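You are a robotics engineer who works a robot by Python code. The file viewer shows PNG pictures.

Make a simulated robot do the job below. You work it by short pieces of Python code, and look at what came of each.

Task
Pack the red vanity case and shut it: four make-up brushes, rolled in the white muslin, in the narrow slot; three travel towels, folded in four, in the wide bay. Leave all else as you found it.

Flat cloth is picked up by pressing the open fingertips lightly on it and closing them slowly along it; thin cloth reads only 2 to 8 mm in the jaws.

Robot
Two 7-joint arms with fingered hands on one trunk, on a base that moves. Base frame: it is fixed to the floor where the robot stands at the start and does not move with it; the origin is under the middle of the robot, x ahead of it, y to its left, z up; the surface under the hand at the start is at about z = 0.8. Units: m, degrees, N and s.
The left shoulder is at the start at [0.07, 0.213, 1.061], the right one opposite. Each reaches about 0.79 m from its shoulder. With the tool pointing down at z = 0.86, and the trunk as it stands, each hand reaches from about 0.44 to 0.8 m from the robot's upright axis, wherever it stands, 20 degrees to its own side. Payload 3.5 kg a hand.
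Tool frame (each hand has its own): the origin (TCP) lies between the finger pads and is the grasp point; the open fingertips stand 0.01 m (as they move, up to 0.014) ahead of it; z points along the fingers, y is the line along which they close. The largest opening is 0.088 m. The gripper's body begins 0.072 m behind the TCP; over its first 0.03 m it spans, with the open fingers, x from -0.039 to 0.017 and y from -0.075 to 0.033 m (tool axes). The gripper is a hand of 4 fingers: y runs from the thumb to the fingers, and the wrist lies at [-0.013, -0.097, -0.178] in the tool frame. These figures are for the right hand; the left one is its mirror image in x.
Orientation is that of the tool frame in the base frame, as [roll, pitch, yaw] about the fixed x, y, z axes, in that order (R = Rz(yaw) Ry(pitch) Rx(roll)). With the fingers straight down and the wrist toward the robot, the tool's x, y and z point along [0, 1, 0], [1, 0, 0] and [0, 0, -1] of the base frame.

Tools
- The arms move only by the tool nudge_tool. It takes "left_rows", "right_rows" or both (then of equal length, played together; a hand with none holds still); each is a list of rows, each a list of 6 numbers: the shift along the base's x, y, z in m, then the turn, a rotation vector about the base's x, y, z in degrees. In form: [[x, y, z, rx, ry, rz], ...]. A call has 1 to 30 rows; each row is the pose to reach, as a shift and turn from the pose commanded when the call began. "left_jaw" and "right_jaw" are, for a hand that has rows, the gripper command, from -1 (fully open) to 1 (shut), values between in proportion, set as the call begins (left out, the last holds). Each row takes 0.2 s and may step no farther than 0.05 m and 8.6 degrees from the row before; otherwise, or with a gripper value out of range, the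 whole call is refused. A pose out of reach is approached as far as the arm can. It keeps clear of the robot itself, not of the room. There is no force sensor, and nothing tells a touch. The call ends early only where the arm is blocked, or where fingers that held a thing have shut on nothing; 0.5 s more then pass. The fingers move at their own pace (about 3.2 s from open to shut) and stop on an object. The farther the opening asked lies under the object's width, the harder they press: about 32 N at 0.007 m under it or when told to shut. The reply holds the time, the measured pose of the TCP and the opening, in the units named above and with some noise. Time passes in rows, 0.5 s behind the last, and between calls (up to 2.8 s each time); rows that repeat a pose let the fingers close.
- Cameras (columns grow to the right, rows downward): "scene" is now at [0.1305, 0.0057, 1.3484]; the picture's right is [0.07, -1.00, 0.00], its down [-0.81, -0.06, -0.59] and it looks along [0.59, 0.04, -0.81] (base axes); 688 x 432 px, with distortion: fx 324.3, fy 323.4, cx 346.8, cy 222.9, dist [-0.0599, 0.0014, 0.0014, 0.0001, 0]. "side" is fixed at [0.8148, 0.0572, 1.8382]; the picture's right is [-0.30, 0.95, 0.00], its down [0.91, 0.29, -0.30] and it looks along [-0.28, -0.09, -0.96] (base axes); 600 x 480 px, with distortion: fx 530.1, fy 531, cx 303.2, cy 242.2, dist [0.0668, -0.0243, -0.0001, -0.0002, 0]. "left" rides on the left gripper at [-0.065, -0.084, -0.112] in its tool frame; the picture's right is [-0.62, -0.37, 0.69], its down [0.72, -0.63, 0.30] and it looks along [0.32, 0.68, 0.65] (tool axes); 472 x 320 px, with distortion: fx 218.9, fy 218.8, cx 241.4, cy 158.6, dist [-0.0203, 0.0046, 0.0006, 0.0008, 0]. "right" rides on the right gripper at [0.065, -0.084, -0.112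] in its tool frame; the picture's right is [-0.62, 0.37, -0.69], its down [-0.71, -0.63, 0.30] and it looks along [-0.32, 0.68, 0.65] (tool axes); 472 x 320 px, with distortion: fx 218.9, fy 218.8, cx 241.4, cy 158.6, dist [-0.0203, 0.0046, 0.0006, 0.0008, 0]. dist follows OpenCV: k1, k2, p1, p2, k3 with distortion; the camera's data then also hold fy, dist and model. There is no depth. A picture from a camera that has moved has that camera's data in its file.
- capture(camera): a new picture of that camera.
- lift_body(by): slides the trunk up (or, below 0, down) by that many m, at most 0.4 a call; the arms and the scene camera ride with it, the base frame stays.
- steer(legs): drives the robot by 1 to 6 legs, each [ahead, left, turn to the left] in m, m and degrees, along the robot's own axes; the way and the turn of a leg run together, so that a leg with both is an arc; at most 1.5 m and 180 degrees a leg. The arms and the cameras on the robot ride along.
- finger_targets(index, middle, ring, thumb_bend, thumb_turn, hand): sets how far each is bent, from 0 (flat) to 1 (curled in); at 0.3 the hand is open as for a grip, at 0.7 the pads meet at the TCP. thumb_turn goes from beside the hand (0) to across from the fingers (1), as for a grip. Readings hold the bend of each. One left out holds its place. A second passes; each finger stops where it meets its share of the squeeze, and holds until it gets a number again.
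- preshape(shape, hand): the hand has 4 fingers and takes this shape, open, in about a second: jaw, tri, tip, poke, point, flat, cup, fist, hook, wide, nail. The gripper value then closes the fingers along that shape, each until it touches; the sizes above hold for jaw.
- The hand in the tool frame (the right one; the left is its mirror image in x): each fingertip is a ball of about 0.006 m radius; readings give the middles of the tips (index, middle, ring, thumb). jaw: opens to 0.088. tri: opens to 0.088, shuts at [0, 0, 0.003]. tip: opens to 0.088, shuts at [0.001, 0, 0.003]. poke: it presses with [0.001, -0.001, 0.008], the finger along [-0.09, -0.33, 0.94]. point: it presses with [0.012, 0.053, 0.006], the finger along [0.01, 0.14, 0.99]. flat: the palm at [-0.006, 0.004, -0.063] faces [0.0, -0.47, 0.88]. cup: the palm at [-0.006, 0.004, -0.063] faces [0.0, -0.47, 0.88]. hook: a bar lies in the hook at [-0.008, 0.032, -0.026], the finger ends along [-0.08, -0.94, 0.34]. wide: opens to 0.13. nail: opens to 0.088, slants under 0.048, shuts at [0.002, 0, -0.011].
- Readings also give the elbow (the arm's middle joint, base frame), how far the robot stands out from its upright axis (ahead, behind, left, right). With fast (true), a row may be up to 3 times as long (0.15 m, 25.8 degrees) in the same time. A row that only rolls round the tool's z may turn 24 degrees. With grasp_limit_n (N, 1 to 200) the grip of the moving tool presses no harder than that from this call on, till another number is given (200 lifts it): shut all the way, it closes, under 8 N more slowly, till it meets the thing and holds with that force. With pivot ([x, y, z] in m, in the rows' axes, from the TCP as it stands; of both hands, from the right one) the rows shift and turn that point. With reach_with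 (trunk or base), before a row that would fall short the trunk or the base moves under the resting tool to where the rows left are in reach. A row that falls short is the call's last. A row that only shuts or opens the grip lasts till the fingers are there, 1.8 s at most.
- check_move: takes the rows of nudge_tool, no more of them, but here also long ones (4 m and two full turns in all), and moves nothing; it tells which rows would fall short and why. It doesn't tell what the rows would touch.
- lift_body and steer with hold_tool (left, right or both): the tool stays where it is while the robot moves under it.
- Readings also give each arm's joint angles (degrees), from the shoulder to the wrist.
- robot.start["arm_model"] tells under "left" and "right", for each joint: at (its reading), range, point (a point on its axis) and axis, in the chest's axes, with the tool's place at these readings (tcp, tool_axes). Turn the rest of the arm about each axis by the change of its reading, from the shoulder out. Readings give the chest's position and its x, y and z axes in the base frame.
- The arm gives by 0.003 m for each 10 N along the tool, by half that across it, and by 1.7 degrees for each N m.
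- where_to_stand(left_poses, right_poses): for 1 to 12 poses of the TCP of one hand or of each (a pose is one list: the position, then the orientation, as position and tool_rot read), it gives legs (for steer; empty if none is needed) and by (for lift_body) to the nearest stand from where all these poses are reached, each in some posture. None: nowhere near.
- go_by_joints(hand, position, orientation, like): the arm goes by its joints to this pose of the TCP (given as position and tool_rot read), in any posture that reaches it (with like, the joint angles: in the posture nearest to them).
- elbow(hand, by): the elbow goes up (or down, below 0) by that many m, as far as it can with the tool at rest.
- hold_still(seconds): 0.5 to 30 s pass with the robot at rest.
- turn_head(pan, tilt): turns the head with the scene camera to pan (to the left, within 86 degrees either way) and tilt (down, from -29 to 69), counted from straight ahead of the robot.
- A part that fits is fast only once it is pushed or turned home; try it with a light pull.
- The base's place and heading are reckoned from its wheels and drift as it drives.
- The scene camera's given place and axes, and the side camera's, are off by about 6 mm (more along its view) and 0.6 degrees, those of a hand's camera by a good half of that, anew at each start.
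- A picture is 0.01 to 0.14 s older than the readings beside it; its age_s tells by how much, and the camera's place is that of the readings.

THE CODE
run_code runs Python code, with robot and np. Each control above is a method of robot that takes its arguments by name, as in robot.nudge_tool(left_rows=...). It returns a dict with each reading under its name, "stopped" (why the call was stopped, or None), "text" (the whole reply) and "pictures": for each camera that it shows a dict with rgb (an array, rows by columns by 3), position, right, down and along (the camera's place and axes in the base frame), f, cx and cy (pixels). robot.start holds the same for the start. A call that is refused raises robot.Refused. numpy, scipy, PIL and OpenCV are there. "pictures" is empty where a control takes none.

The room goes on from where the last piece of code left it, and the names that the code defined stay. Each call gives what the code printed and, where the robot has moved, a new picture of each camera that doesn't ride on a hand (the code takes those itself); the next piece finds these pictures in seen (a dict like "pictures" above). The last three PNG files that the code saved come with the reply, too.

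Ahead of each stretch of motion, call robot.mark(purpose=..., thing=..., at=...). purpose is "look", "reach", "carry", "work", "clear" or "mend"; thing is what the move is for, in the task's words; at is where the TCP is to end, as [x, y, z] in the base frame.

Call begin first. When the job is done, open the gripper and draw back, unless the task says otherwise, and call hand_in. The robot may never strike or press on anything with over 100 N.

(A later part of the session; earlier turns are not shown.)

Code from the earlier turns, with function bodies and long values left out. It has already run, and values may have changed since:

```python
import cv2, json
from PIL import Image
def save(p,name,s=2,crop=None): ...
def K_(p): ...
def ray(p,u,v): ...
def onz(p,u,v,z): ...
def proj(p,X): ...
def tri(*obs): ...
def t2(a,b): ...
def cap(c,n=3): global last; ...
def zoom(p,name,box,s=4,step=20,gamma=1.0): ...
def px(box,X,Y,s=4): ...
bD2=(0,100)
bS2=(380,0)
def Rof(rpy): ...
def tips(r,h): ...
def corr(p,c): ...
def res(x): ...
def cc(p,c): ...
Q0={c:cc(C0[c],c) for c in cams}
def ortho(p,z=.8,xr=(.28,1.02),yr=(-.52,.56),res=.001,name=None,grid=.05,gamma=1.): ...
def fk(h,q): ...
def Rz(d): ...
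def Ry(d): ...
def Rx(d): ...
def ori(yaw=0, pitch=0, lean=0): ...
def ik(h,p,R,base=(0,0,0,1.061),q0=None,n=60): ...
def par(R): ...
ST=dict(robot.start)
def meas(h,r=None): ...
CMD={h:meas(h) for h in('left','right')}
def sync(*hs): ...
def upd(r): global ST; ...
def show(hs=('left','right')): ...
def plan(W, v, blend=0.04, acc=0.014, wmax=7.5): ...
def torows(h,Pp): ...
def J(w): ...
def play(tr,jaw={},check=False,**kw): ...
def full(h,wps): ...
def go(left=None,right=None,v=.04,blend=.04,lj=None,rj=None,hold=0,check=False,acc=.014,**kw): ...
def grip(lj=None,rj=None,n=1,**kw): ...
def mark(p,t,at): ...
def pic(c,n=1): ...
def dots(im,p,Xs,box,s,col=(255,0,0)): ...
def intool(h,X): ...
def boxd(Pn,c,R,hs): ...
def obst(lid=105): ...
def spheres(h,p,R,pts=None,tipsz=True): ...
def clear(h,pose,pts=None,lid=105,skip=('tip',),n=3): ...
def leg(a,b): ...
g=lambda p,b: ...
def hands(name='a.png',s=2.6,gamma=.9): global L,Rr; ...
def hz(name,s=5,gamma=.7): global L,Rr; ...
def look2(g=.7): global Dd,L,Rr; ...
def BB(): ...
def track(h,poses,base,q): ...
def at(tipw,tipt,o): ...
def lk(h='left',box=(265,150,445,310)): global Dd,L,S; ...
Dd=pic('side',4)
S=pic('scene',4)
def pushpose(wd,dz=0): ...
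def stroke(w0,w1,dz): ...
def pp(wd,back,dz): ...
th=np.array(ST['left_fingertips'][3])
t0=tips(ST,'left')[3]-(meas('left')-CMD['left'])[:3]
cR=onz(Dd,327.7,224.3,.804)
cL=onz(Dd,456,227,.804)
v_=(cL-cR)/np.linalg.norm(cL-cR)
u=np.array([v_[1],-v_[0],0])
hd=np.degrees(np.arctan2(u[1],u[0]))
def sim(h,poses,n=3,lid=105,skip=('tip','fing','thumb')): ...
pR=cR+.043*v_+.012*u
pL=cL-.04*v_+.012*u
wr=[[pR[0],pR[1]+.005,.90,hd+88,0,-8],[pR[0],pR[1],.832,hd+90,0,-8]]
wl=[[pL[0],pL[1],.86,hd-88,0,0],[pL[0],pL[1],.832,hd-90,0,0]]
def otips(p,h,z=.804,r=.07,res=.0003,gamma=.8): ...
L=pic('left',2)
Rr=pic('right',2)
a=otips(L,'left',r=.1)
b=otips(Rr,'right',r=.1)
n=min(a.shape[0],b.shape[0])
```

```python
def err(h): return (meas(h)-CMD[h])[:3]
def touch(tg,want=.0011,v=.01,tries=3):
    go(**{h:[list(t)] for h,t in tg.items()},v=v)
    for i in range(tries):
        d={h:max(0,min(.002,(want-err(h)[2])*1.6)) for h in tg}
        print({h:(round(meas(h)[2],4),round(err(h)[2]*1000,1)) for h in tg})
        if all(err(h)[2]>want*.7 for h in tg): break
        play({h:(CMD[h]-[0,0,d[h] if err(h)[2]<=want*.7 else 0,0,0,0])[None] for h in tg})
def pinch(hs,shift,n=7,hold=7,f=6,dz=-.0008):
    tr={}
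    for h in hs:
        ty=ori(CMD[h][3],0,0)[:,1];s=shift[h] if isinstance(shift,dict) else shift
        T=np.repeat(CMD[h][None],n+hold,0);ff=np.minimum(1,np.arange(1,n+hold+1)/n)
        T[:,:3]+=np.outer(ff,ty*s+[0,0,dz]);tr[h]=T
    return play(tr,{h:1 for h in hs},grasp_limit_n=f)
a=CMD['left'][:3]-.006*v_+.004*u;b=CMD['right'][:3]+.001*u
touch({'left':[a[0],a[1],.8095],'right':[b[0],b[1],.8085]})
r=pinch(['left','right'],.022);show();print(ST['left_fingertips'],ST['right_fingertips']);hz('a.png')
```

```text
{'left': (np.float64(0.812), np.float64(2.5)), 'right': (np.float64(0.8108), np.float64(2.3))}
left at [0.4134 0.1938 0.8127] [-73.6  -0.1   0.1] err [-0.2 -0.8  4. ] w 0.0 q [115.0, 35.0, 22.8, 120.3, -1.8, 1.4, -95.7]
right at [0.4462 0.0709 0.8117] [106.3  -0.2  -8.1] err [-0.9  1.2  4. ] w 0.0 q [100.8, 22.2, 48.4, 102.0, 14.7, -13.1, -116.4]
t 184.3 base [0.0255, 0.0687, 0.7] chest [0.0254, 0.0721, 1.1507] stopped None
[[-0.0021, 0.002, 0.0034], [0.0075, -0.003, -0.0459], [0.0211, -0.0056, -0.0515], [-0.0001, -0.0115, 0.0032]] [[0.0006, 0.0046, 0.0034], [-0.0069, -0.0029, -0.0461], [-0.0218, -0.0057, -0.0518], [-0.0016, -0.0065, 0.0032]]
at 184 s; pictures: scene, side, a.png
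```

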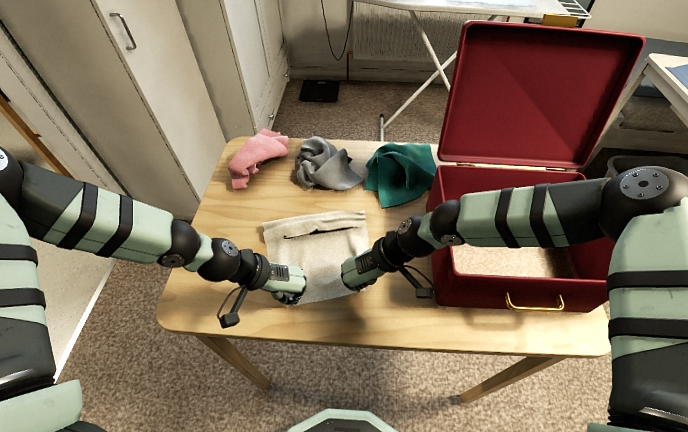

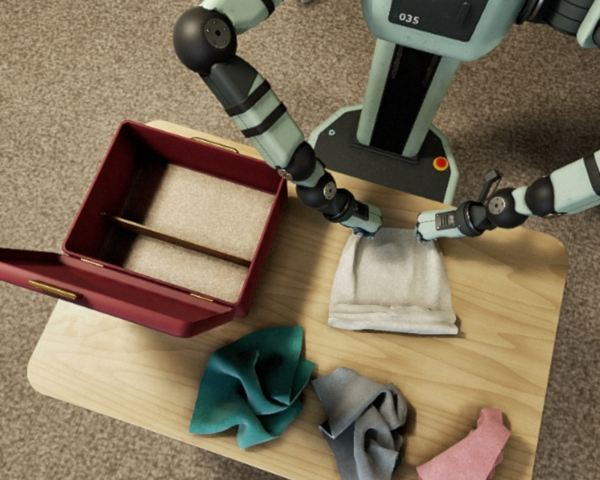

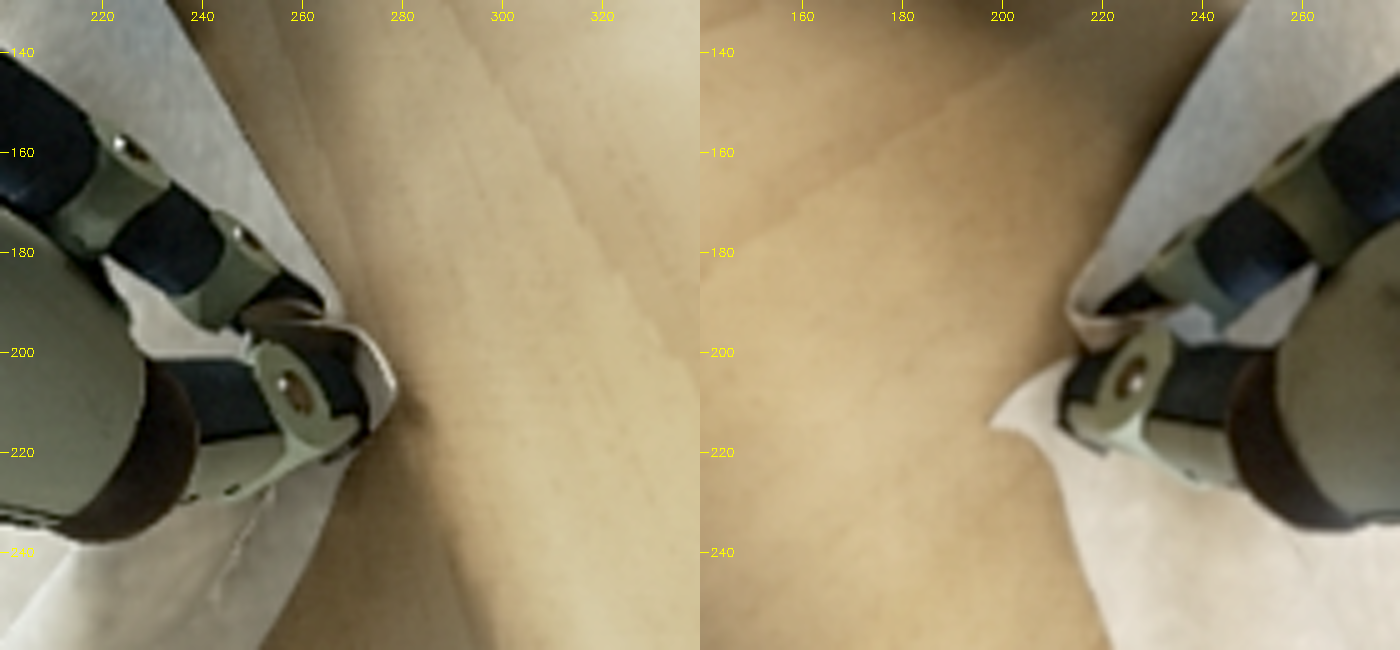

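```python
mark('work','white muslin',[.645,.245,.818])
wl=[[.408,.20,.818],[.368,.246,.82,-90,0,0],[.385,.246,.865]];wr=[[.44,.076,.817],[.368,.119,.82,90,0,0],[.385,.119,.865]]
go(left=wl,right=wr,check=True)
r=go(left=wl,right=wr,v=[.008,.015,.015],blend=[.005,.008]);show()
def mp(xr=(.32,.72),yr=(-.05,.40),z=.81,res=.0006,name='a.png',n=2,gamma=.85):
    global Dd,S
    Dd=pic('side',n);S=pic('scene',n)
    Image.fromarray(np.concatenate([ortho(Dd,z,xr,yr,res,gamma=gamma),ortho(S,z,xr,yr,res,gamma=gamma)],1)).save(name)
mp()
```

```text
6 rows; every row is in reach
left fingertips at the last pose, as now bent (base frame): [[0.383, 0.244, 0.862], [0.392, 0.249, 0.911], [0.406, 0.252, 0.916], [0.385, 0.258, 0.862]]
right fingertips at the last pose, as now bent (base frame): [[0.383, 0.123, 0.861], [0.391, 0.116, 0.911], [0.405, 0.113, 0.917], [0.385, 0.112, 0.862]]
left at [0.3847 0.2459 0.8645] [-89.9  -0.1  -0.2] err [-0.3 -0.1 -0.5] w 0.0 q [131.5, 41.6, 13.3, 124.4, 2.6, -18.6, -110.4]
right at [0.3849 0.119  0.8651] [90.1  0.   0.2] err [-0.1  0.   0.1] w 0.0 q [105.8, 19.7, 57.6, 116.7, 22.6, 0.6, -86.1]
t 188.2 base [0.0255, 0.0687, 0.7] chest [0.0274, 0.0728, 1.1501] stopped None
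at 188 s; pictures: scene, side, a.png
```

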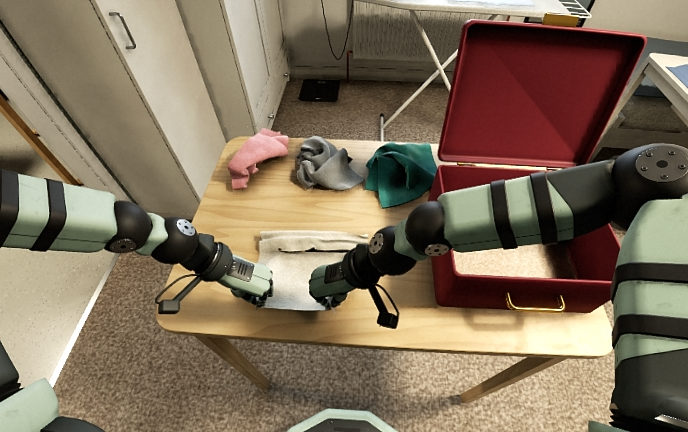

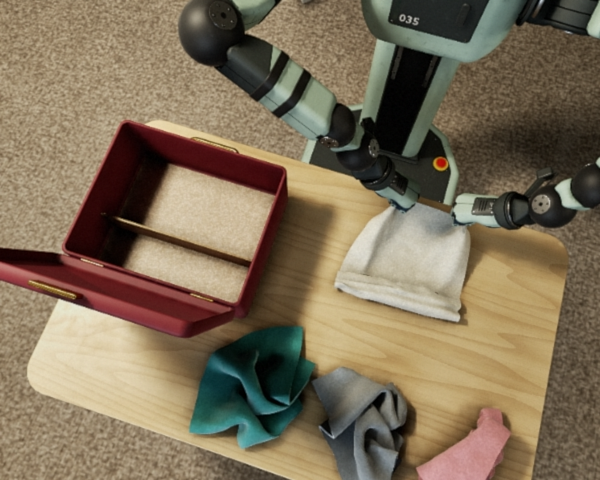

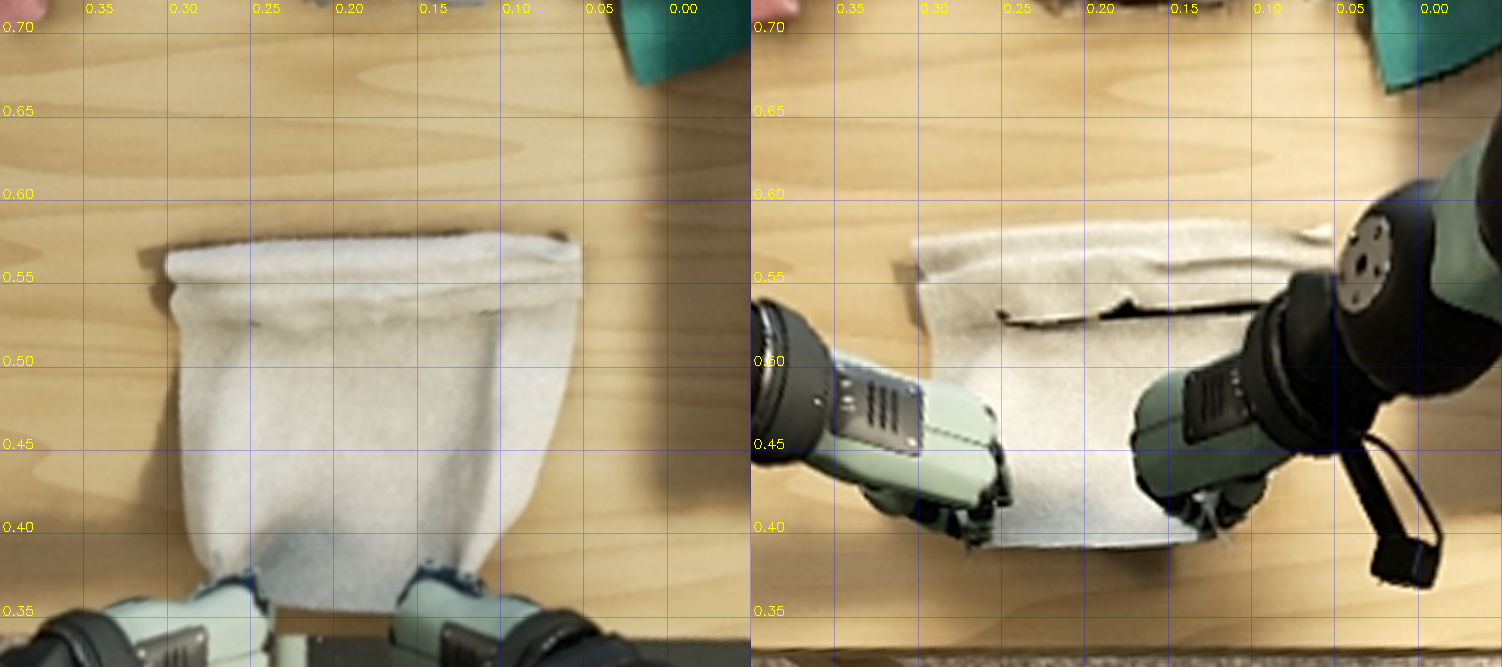

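```python
arc=[(.425,.915,0),(.48,.95,0),(.55,.955,2),(.625,.912,10),(.66,.85,16),(.664,.819,18)]
wl=[[x,.243,z,-90,0,l] for x,z,l in arc];wr=[[x,.116,z,90,0,-l] for x,z,l in arc]
go(left=wl,right=wr,check=True)
r=go(left=wl,right=wr,v=[.025,.025,.025,.025,.02,.012],blend=.03);show();mp(xr=(.42,.76),yr=(-.02,.37),res=.0005);hands('b.png')
```

```text
12 rows; every row is in reach
left fingertips at the last pose, as now bent (base frame): [[0.663, 0.242, 0.815], [0.655, 0.245, 0.868], [0.667, 0.247, 0.878], [0.666, 0.254, 0.817]]
right fingertips at the last pose, as now bent (base frame): [[0.664, 0.12, 0.815], [0.656, 0.113, 0.864], [0.667, 0.111, 0.875], [0.665, 0.109, 0.817]]
left at [0.6638 0.2429 0.8187] [-90.1   0.   17.9] err [-0.2 -0.1 -0.3] w 0.0 q [95.8, 20.7, 28.8, 53.5, -12.7, -39.3, -106.7]
right at [0.6628 0.1159 0.819 ] [ 90.1   0.3 -18.1] err [-1.2 -0.1  0. ] w 0.0 q [89.8, -0.7, 47.4, 44.6, 10.4, -29.5, -108.2]
t 193.2 base [0.0255, 0.0687, 0.7] chest [0.0284, 0.0728, 1.151] stopped None
at 193 s; pictures: scene, side, a.png, b.png
```

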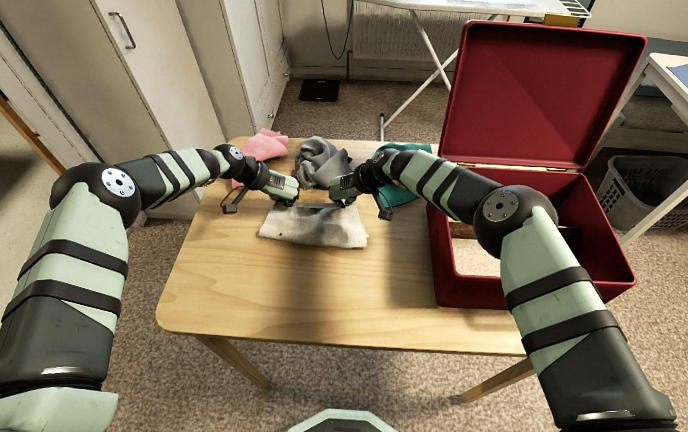

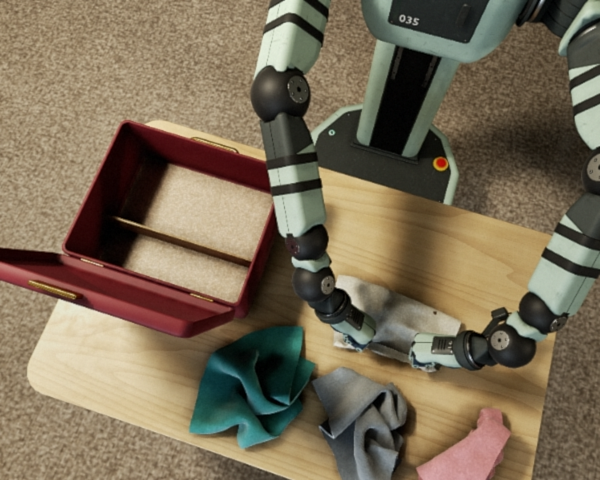

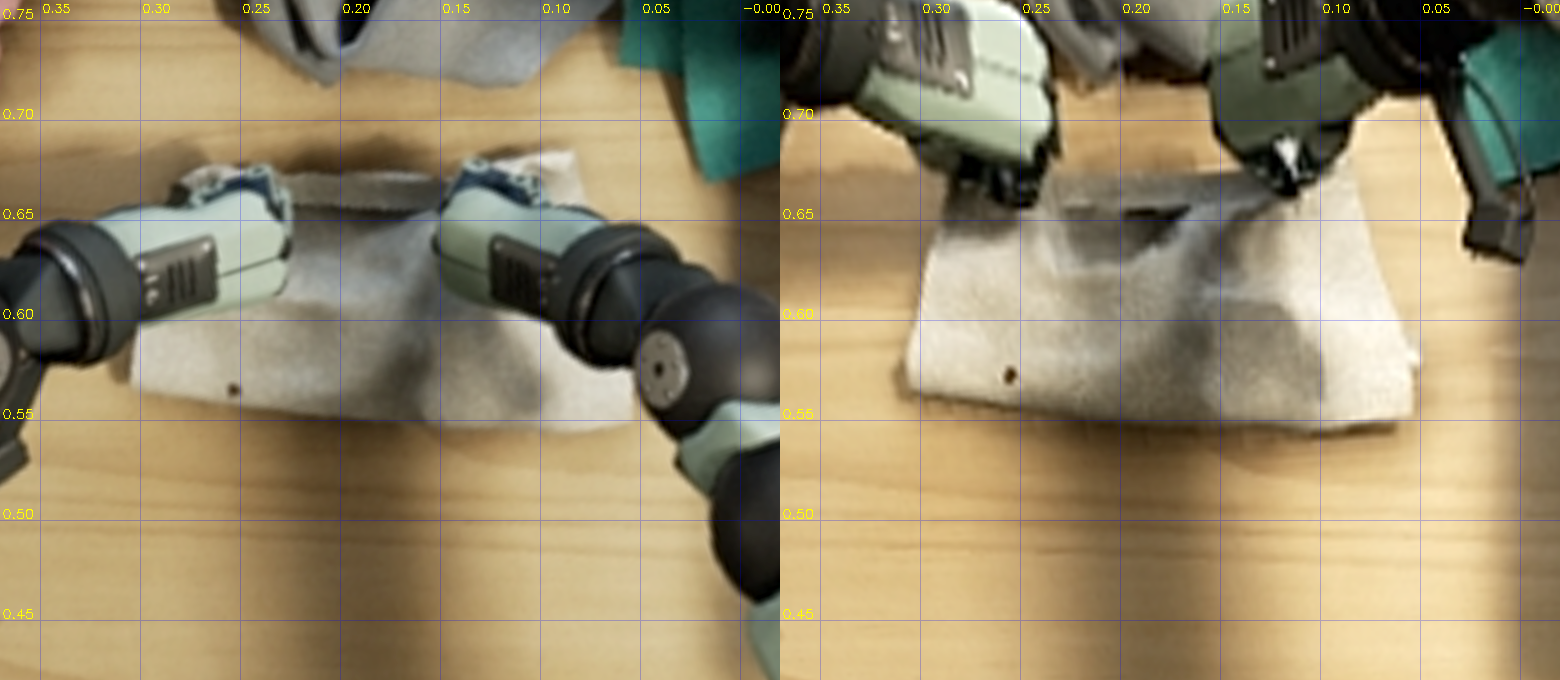

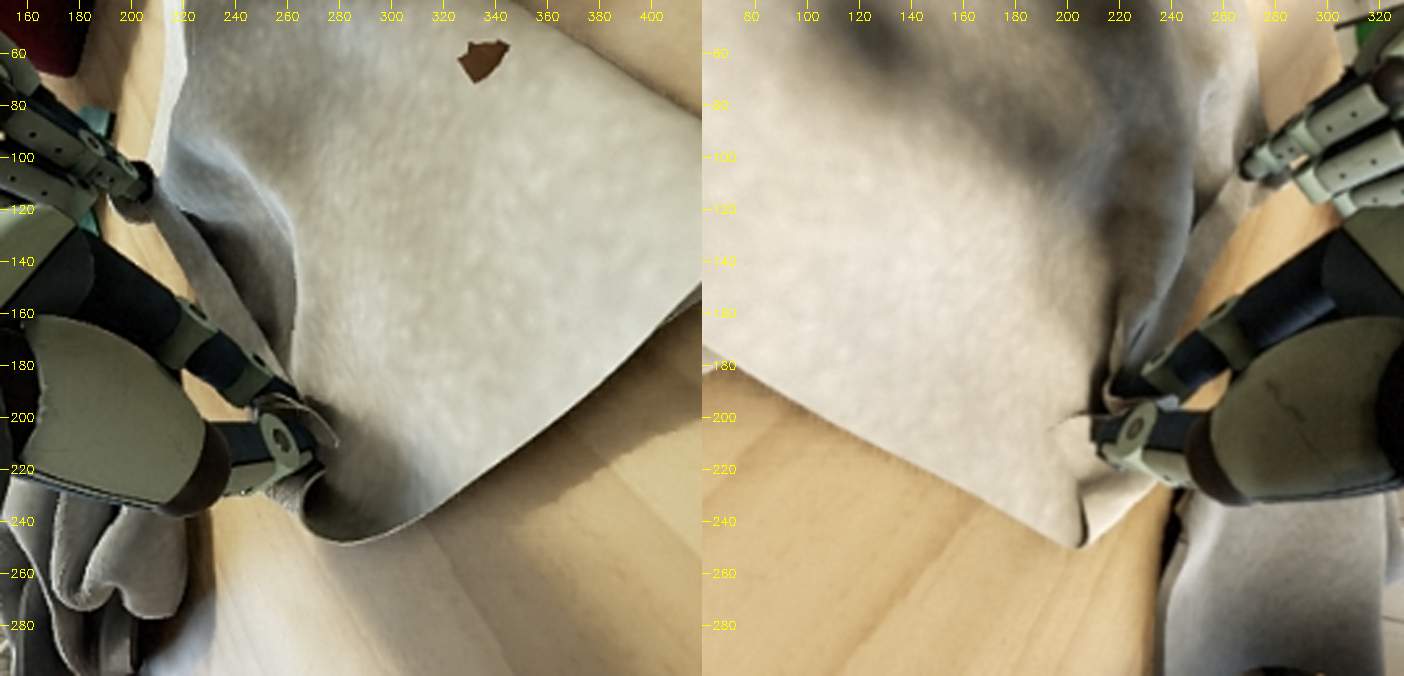

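```python
mark('clear','white muslin',[.58,.33,.93])
r=go(left=[[.667,.246,.822,-90,0,14]],right=[[.667,.113,.822,90,0,-14]],v=.002,lj=J(.045),rj=J(.045),hold=4)
r=go(left=[[.662,.255,.875],[.56,.36,.95,-60,0,0]],right=[[.662,.105,.875],[.56,-.01,.99,55,0,0]],v=[.02,.045],blend=.03);show()
mp(xr=(.46,.76),yr=(-.02,.37),res=.0005,n=3);L=pic('left',3);Rr=pic('right',3);zoom(L,'b.png',(200,0,472,260),3.5);zoom(Rr,'c.png',(0,0,272,260),3.5);
```

```text
left at [0.5592 0.3601 0.9499] [-60.2  -0.2  -0.1] err [-0.8  0.1 -0.1] w 0.0437 q [133.1, 45.0, 19.3, 89.8, 9.0, -37.3, -89.8]
right at [ 0.5586 -0.0096  0.9911] [55.1  0.2  0. ] err [-1.4  0.4  1.1] w 0.0442 q [119.6, 35.7, 61.3, 99.6, 37.8, -13.5, -72.2]
t 199.8 base [0.0255, 0.0687, 0.7] chest [0.0276, 0.0726, 1.1508] stopped None
at 200 s; pictures: scene, side, a.png, b.png, c.png
```

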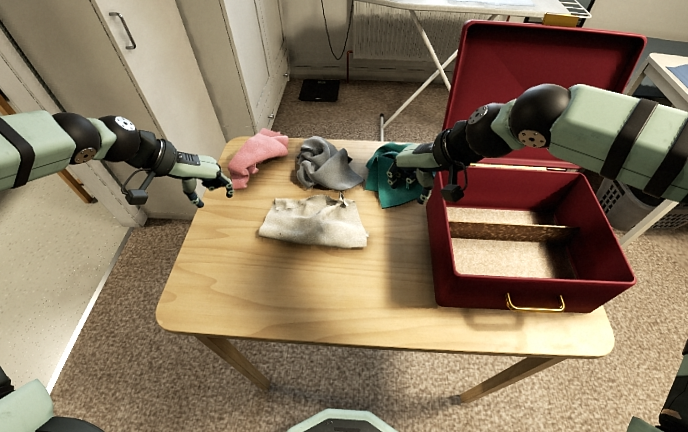

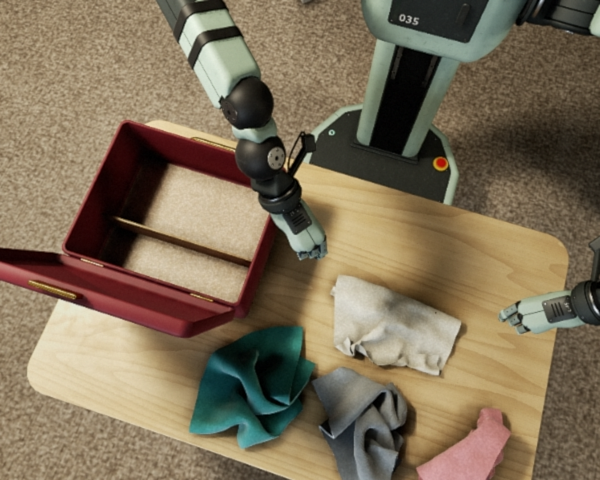

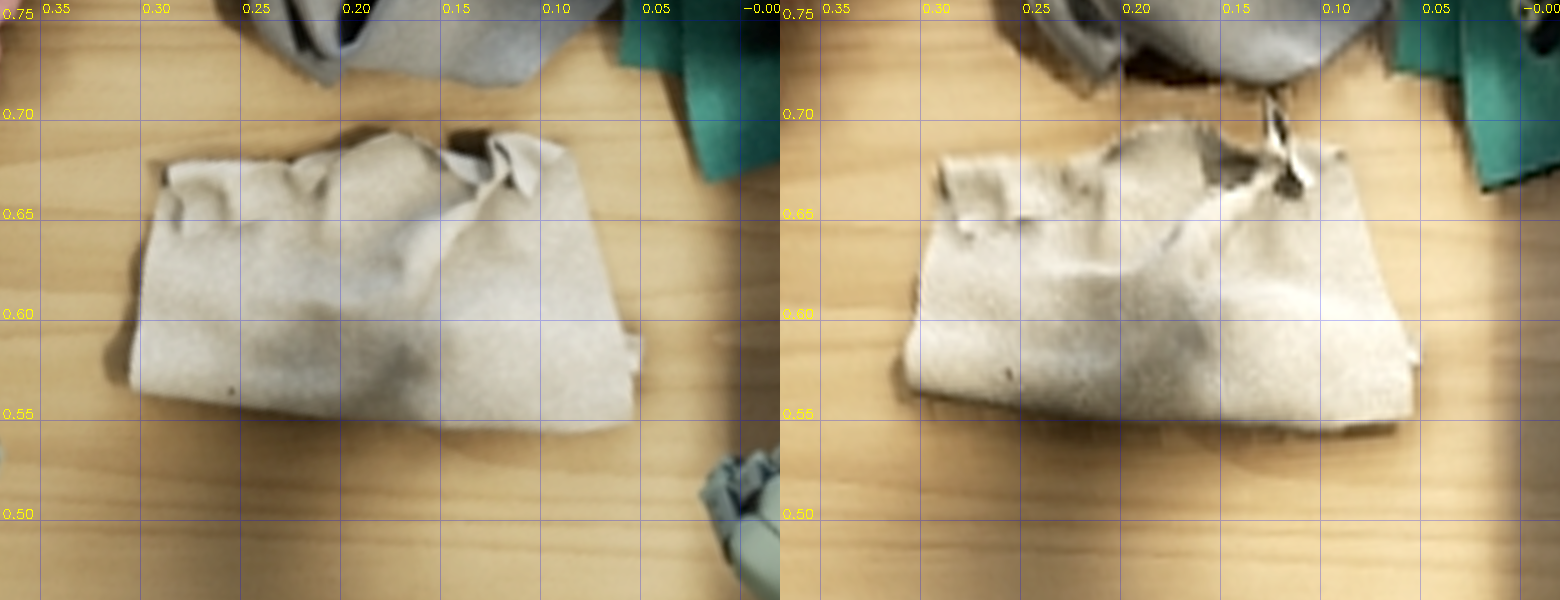

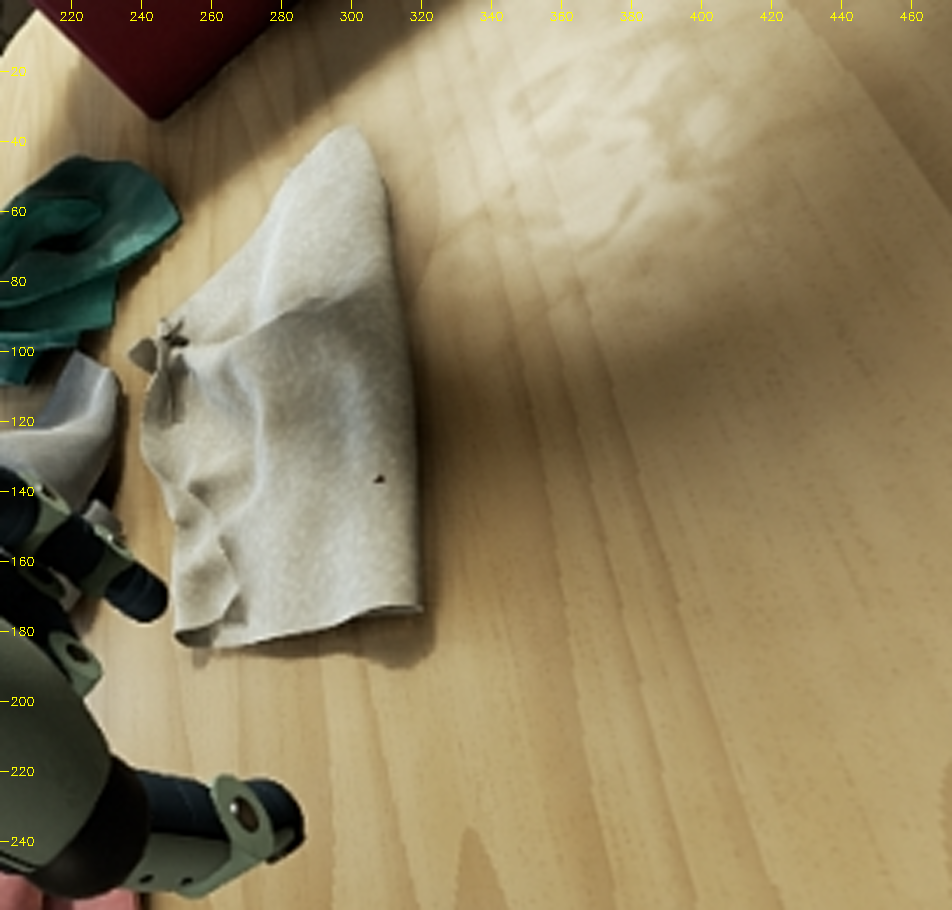

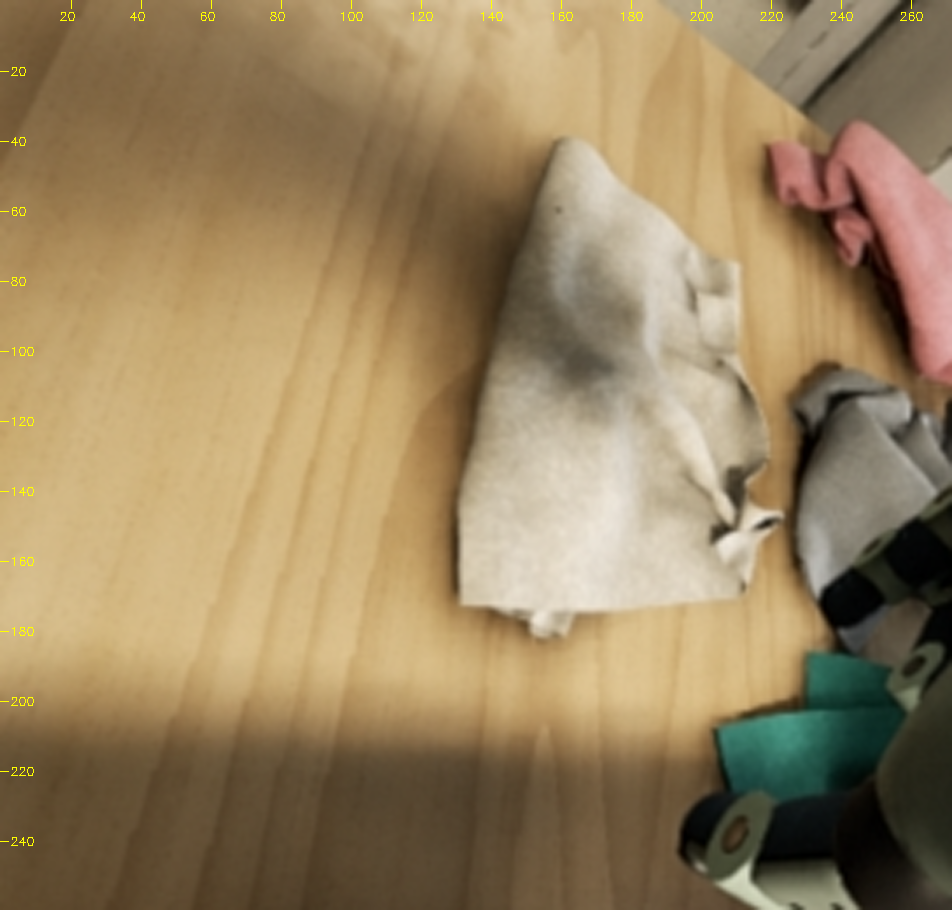

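```python
print('divider',tri((Q0['side'],*px(bD2,452,468)),(Q0['scene'],*px(bS2,733,762))))
for z in(.806,.81):
    print(z,'floor back',onz(Q0['scene'],*px(bS2,400,700),z).round(4),'div foot near',onz(Q0['scene'],*px(bS2,400,826),z).round(4),'div foot far',onz(Q0['side'],*px(bD2,800,610),z).round(4),'floor front',onz(Q0['side'],*px(bD2,800,290),z).round(4))
# divider top line from two views
for z in(.85,.86,.87,.88): print(z,onz(Q0['scene'],*px(bS2,400,745),z).round(4),onz(Q0['side'],*px(bD2,800,582),z).round(4))
mark('reach','brushes in the white muslin',[.582,.174,.811])
r=upd(robot.preshape(shape='jaw',hand='right'))
w=[[.575,.13,.92,10,0,5],[.582,.174,.865,-4,0,7]]
sim('right',w+[[.582,.174,.811],[.56,.1,1.04],[.56,-.25,1.04,0,0,7],[.6,-.25,.9],[.638,-.25,.83,0,-5,7]])
go(right=w+[[.582,.174,.811]],check=True)
r=go(right=w,v=[.045,.03],rj=J(.072),blend=.04);show(['right'])
Rr=pic('right',3);im=otips(Rr,'right',z=.812,r=.14,res=.0004);Image.fromarray(im).save('a.png');zoom(Rr,'b.png',(0,0,352,320),2.6);
```

```text
divider (array([ 0.5836, -0.3977,  0.8739]), [0.0089, 0.0089])
0.806 floor back [ 0.686  -0.2805  0.806 ] div foot near [ 0.5894 -0.2622  0.806 ] div foot far [ 0.5884 -0.2252  0.806 ] floor front [ 0.4244 -0.2875  0.806 ]
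0.81 floor back [ 0.6819 -0.2784  0.81  ] div foot near [ 0.586  -0.2602  0.81  ] div foot far [ 0.5893 -0.2241  0.81  ] floor front [ 0.4259 -0.2861  0.81  ]
0.85 [ 0.6076 -0.2513  0.85  ] [ 0.5848 -0.2181  0.85  ]
0.86 [ 0.5981 -0.2462  0.86  ] [ 0.5871 -0.2153  0.86  ]
0.87 [ 0.5885 -0.2412  0.87  ] [ 0.5893 -0.2125  0.87  ]
0.88 [ 0.5789 -0.2361  0.88  ] [ 0.5916 -0.2097  0.88  ]
right [0.575, 0.13, 0.92, 10.0, 0.0, 5.0] e 0.0001 [107, 3, 67, 86, 55, 16, -14] elb [ 0.38 -0.13  1.23] (0.107, 'lwall', 'thumb2')
right [0.582, 0.174, 0.865, -4.0, 0.0, 7.0] e 0.0 [98, -11, 65, 68, 59, 20, -2] elb [ 0.38 -0.06  1.18] (0.101, 'table', 'palm')
right [0.582, 0.174, 0.811, -4.0, 0.0, 7.0] e 0.0002 [91, -13, 60, 64, 54, 22, -4] elb [ 0.38 -0.05  1.14] (0.047, 'table', 'palm')
right [0.56, 0.1, 1.04, -4.0, 0.0, 7.0] e 0.0001 [119, 6, 78, 90, 74, 8, 1] elb [ 0.36 -0.15  1.29] (0.093, 'table', 'palm')
right [0.56, -0.25, 1.04, 0.0, 0.0, 7.0] e 0.0002 [124, 65, 72, 102, 67, 1, -50] elb [ 0.23 -0.4   1.23] (0.134, 'lid', 'palm')
right [0.6, -0.25, 0.9, 0.0, 0.0, 7.0] e 0.0 [104, 61, 65, 94, 43, 9, -56] elb [ 0.26 -0.39  1.18] (0.052, 'back', 'palm')
right [0.638, -0.25, 0.83, 0.0, -5.0, 7.0] e 0.0 [92, 55, 63, 83, 25, 11, -61] elb [ 0.29 -0.37  1.14] (0.01, 'div', 'thumb2')
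13 rows; every row is in reach
right fingertips at the last pose, as now bent (base frame): [[0.631, 0.175, 0.81], [0.627, 0.162, 0.806], [0.623, 0.148, 0.808], [0.531, 0.178, 0.81]]
right at [0.5811 0.1739 0.865 ] [-4.   0.3  6.8] err [-0.9 -0.1  0. ] w 0.0718 q [99.2, -10.7, 64.6, 70.2, 59.3, 19.1, -1.0]
t 204.0 base [0.0255, 0.0687, 0.7] chest [0.0275, 0.0739, 1.1504] stopped None
at 204 s; pictures: scene, side, a.png, b.png
```

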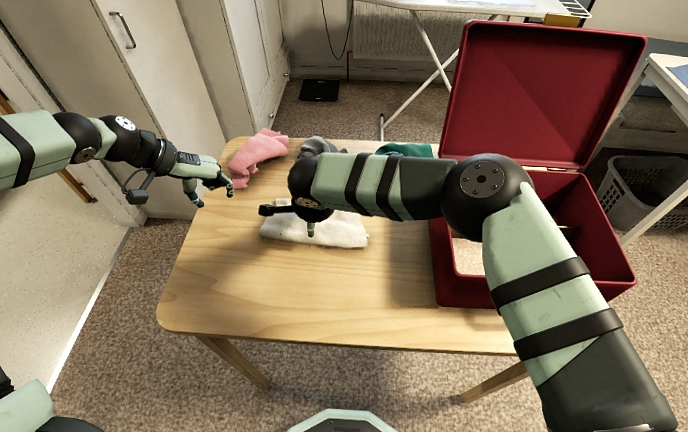

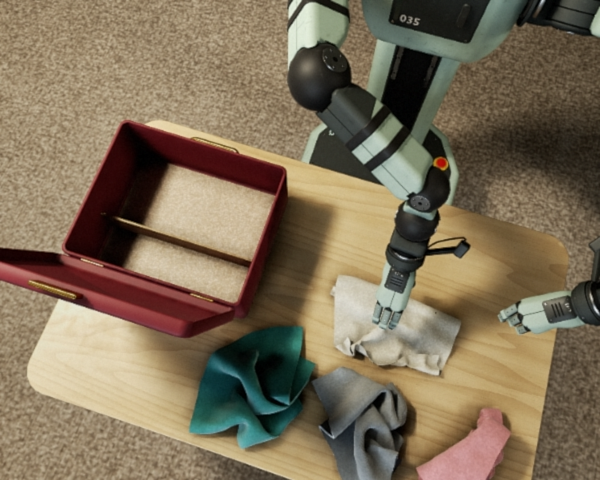

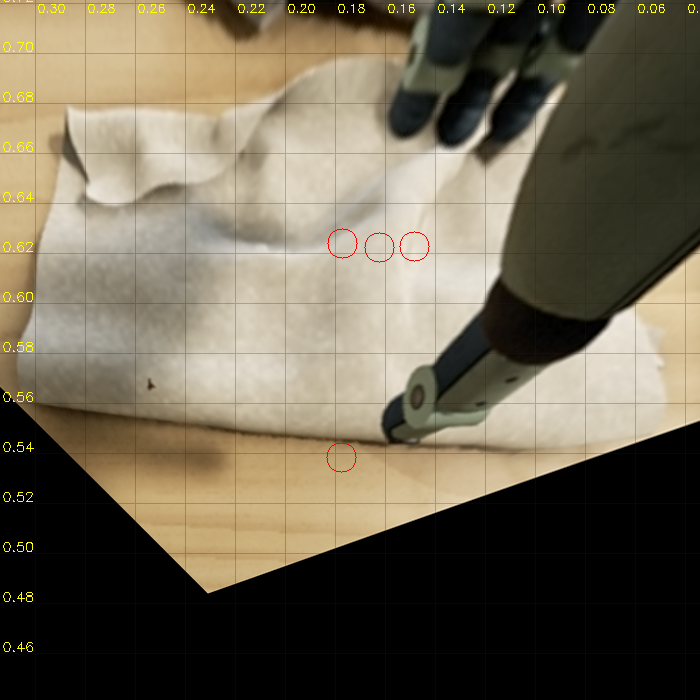

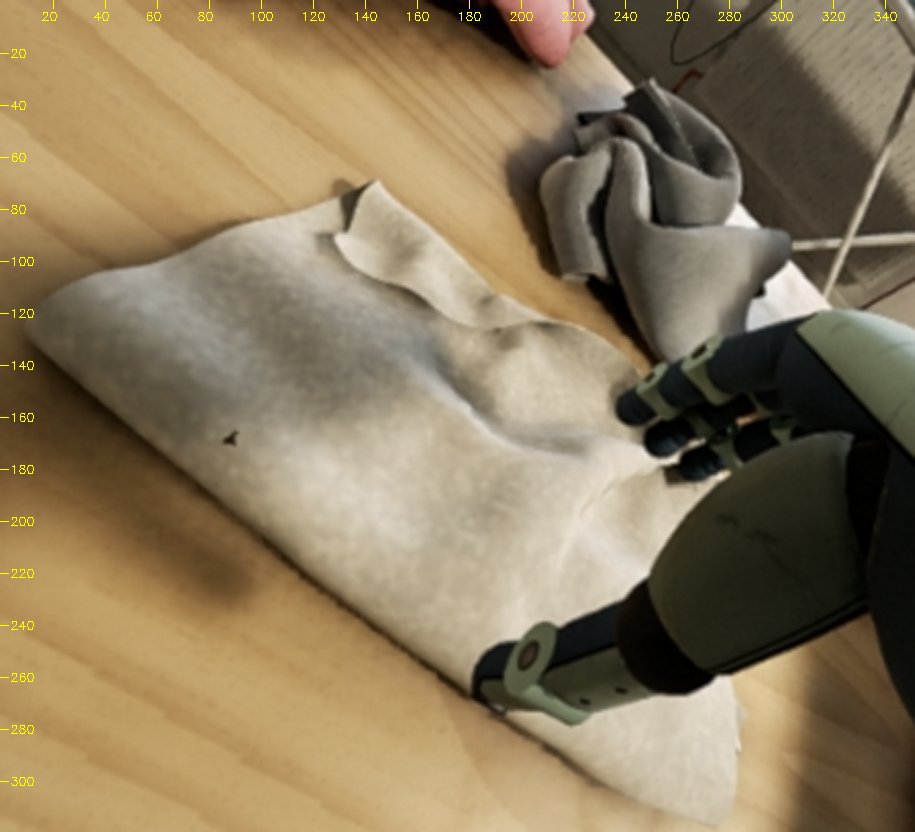

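```python
r=go(right=[[.586,.175,.84]],v=.01,rj=J(.079))
touch({'right':[.586,.175,.8095]},want=.0008)
r=grip(rj=J(.026),n=4,grasp_limit_n=7);show(['right']);print(ST['right_fingertips'],tips(ST,'right').round(4))
Rr=pic('right',2);zoom(Rr,'a.png',(0,0,352,320),2.6,gamma=.8);Dd=pic('side',3);zoom(Dd,'b.png',(320,250,480,390),6,step=10);
```

```text
{'right': (np.float64(0.8102), np.float64(0.7))}
right at [0.585  0.1752 0.8112] [-4.   0.   6.9] err [-1.   0.2  1.7] w 0.0278 q [92.5, -13.2, 59.2, 64.1, 53.0, 21.2, -3.3]
t 208.8 base [0.0255, 0.0687, 0.7] chest [0.0272, 0.0738, 1.1503] stopped None
[[0.0053, 0.0151, 0.003], [-0.0093, 0.014, 0.0032], [-0.0239, 0.012, 0.0005], [-0.0002, -0.0251, 0.0021]] [[0.6005 0.1798 0.8089]
 [0.5983 0.1654 0.8069]
 [0.5953 0.1508 0.8078]
 [0.56   0.177  0.8091]]
at 210 s; pictures: scene, side, a.png, b.png
```

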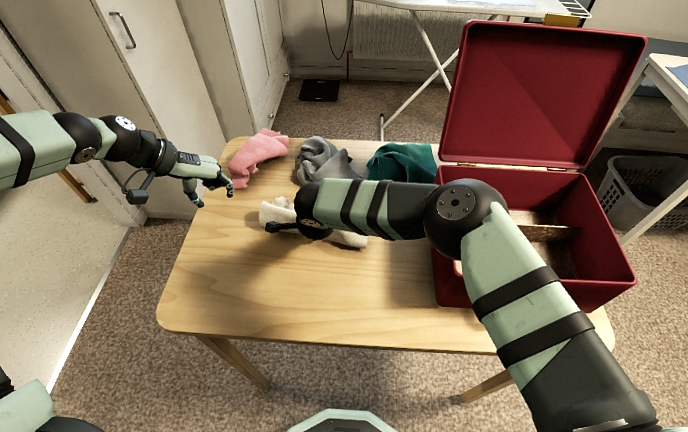

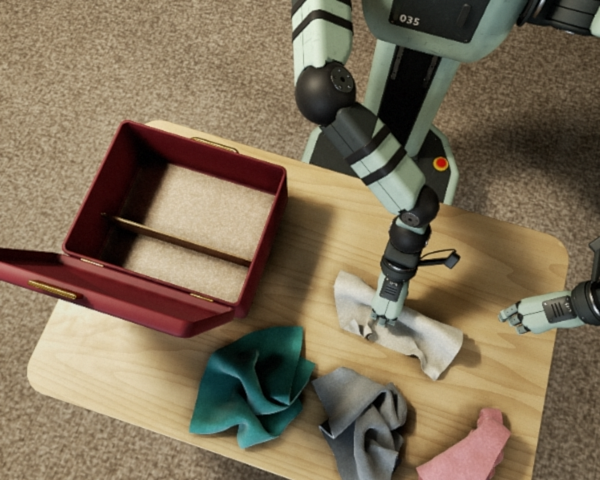

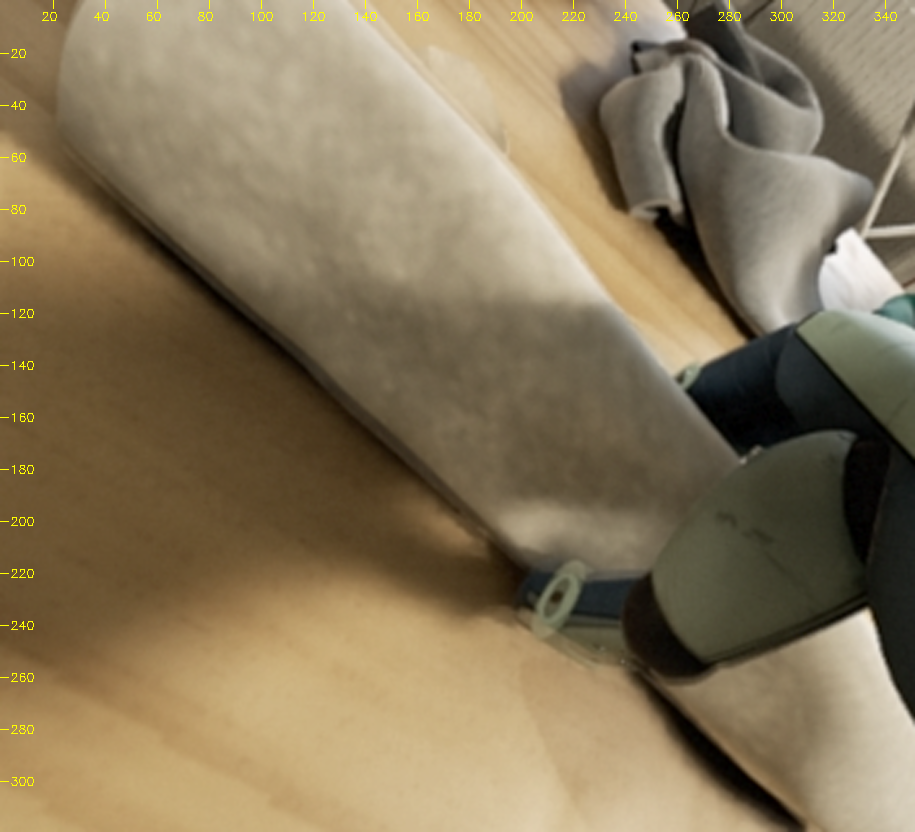

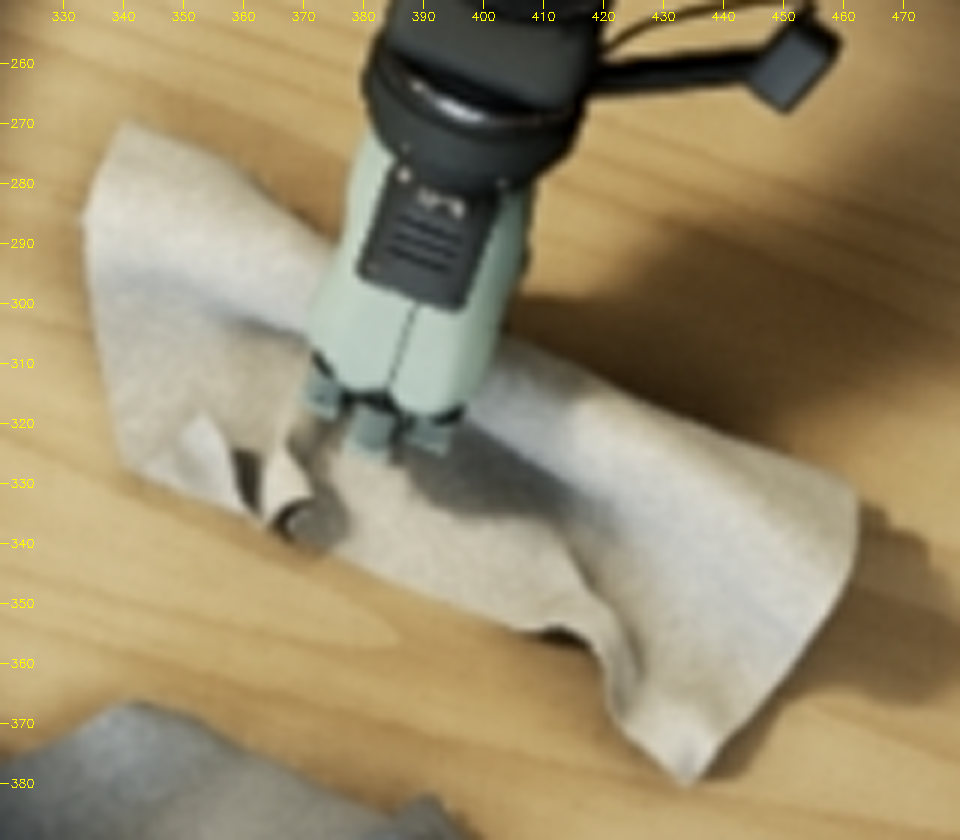

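```python
show(['left','right'])
import inspect
mp((0.33,0.95),(-0.45,0.5),0.81,0.001)
```

```text
left at [0.5588 0.3604 0.9501] [-60.2  -0.3  -0. ] err [-1.2  0.4  0.1] w 0.0437 q [133.2, 44.9, 19.3, 90.0, 9.0, -37.2, -89.7]
right at [0.585  0.1752 0.8112] [-4.   0.   6.9] err [-1.   0.2  1.7] w 0.0278 q [92.5, -13.2, 59.2, 64.1, 53.0, 21.2, -3.3]
t 208.8 base [0.0255, 0.0687, 0.7] chest [0.0272, 0.0738, 1.1503] stopped None
at 210 s; pictures: a.png
```

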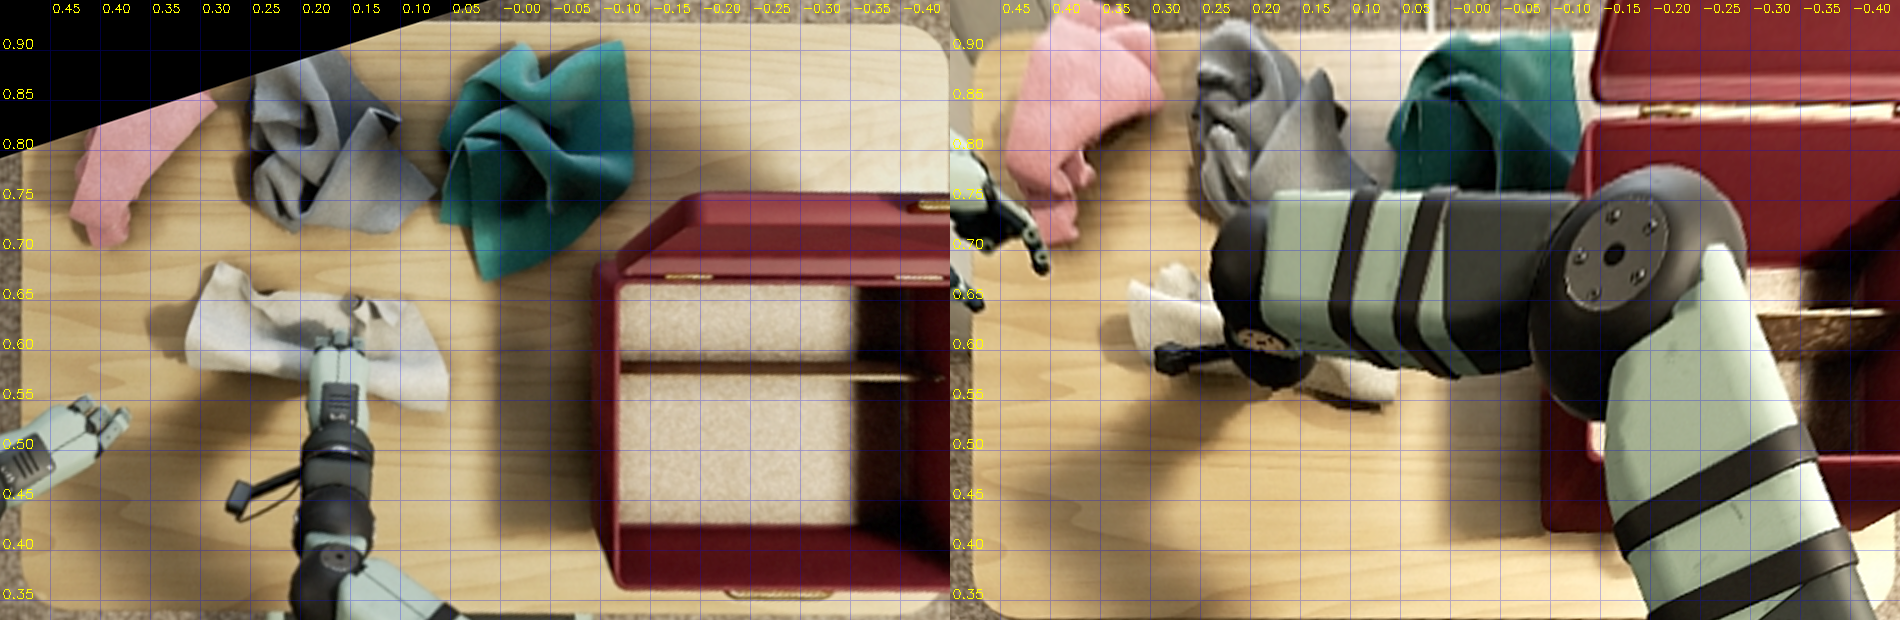

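```python
L=pic('left',2);Rr=pic('right',2)
Image.fromarray(np.concatenate([zoom(L,None,(0,0,472,320),2,gamma=.8),zoom(Rr,None,(0,0,472,320),2,gamma=.8)],1)).save('a.png')
ortho(Dd,.815,(.48,.72),(0.02,.36),.0003,'b.png')
print(tips(ST,'right'))
print({k:v for k,v in ST.items() if 'right' in k and k!='text'})
```

```text
[[0.60045539 0.17975501 0.80885845]
 [0.59834868 0.16539676 0.8069059 ]
 [0.59531985 0.15075374 0.80783235]
 [0.55996489 0.17700449 0.80909118]]
{'right_position': [0.585, 0.1752, 0.8112], 'right_tool_rot': [-180.0, -6.9, 86.0], 'right_gripper_width': 0.0278, 'right_shape': 'jaw', 'right_bend': [0.63, 0.64, 0.65, 0.55, 1.0], 'right_fingertips': [[0.0053, 0.0151, 0.003], [-0.0093, 0.014, 0.0032], [-0.0239, 0.012, 0.0005], [-0.0002, -0.0251, 0.0021]], 'right_joint angles': [92.5, -13.2, 59.2, 64.1, 53.0, 21.2, -3.3], 'right_elbow': [0.3761, -0.0469, 1.148], "right joints allow a turn about the tool's z of": [20.0, -100.0]}
at 210 s; pictures: a.png, b.png
```

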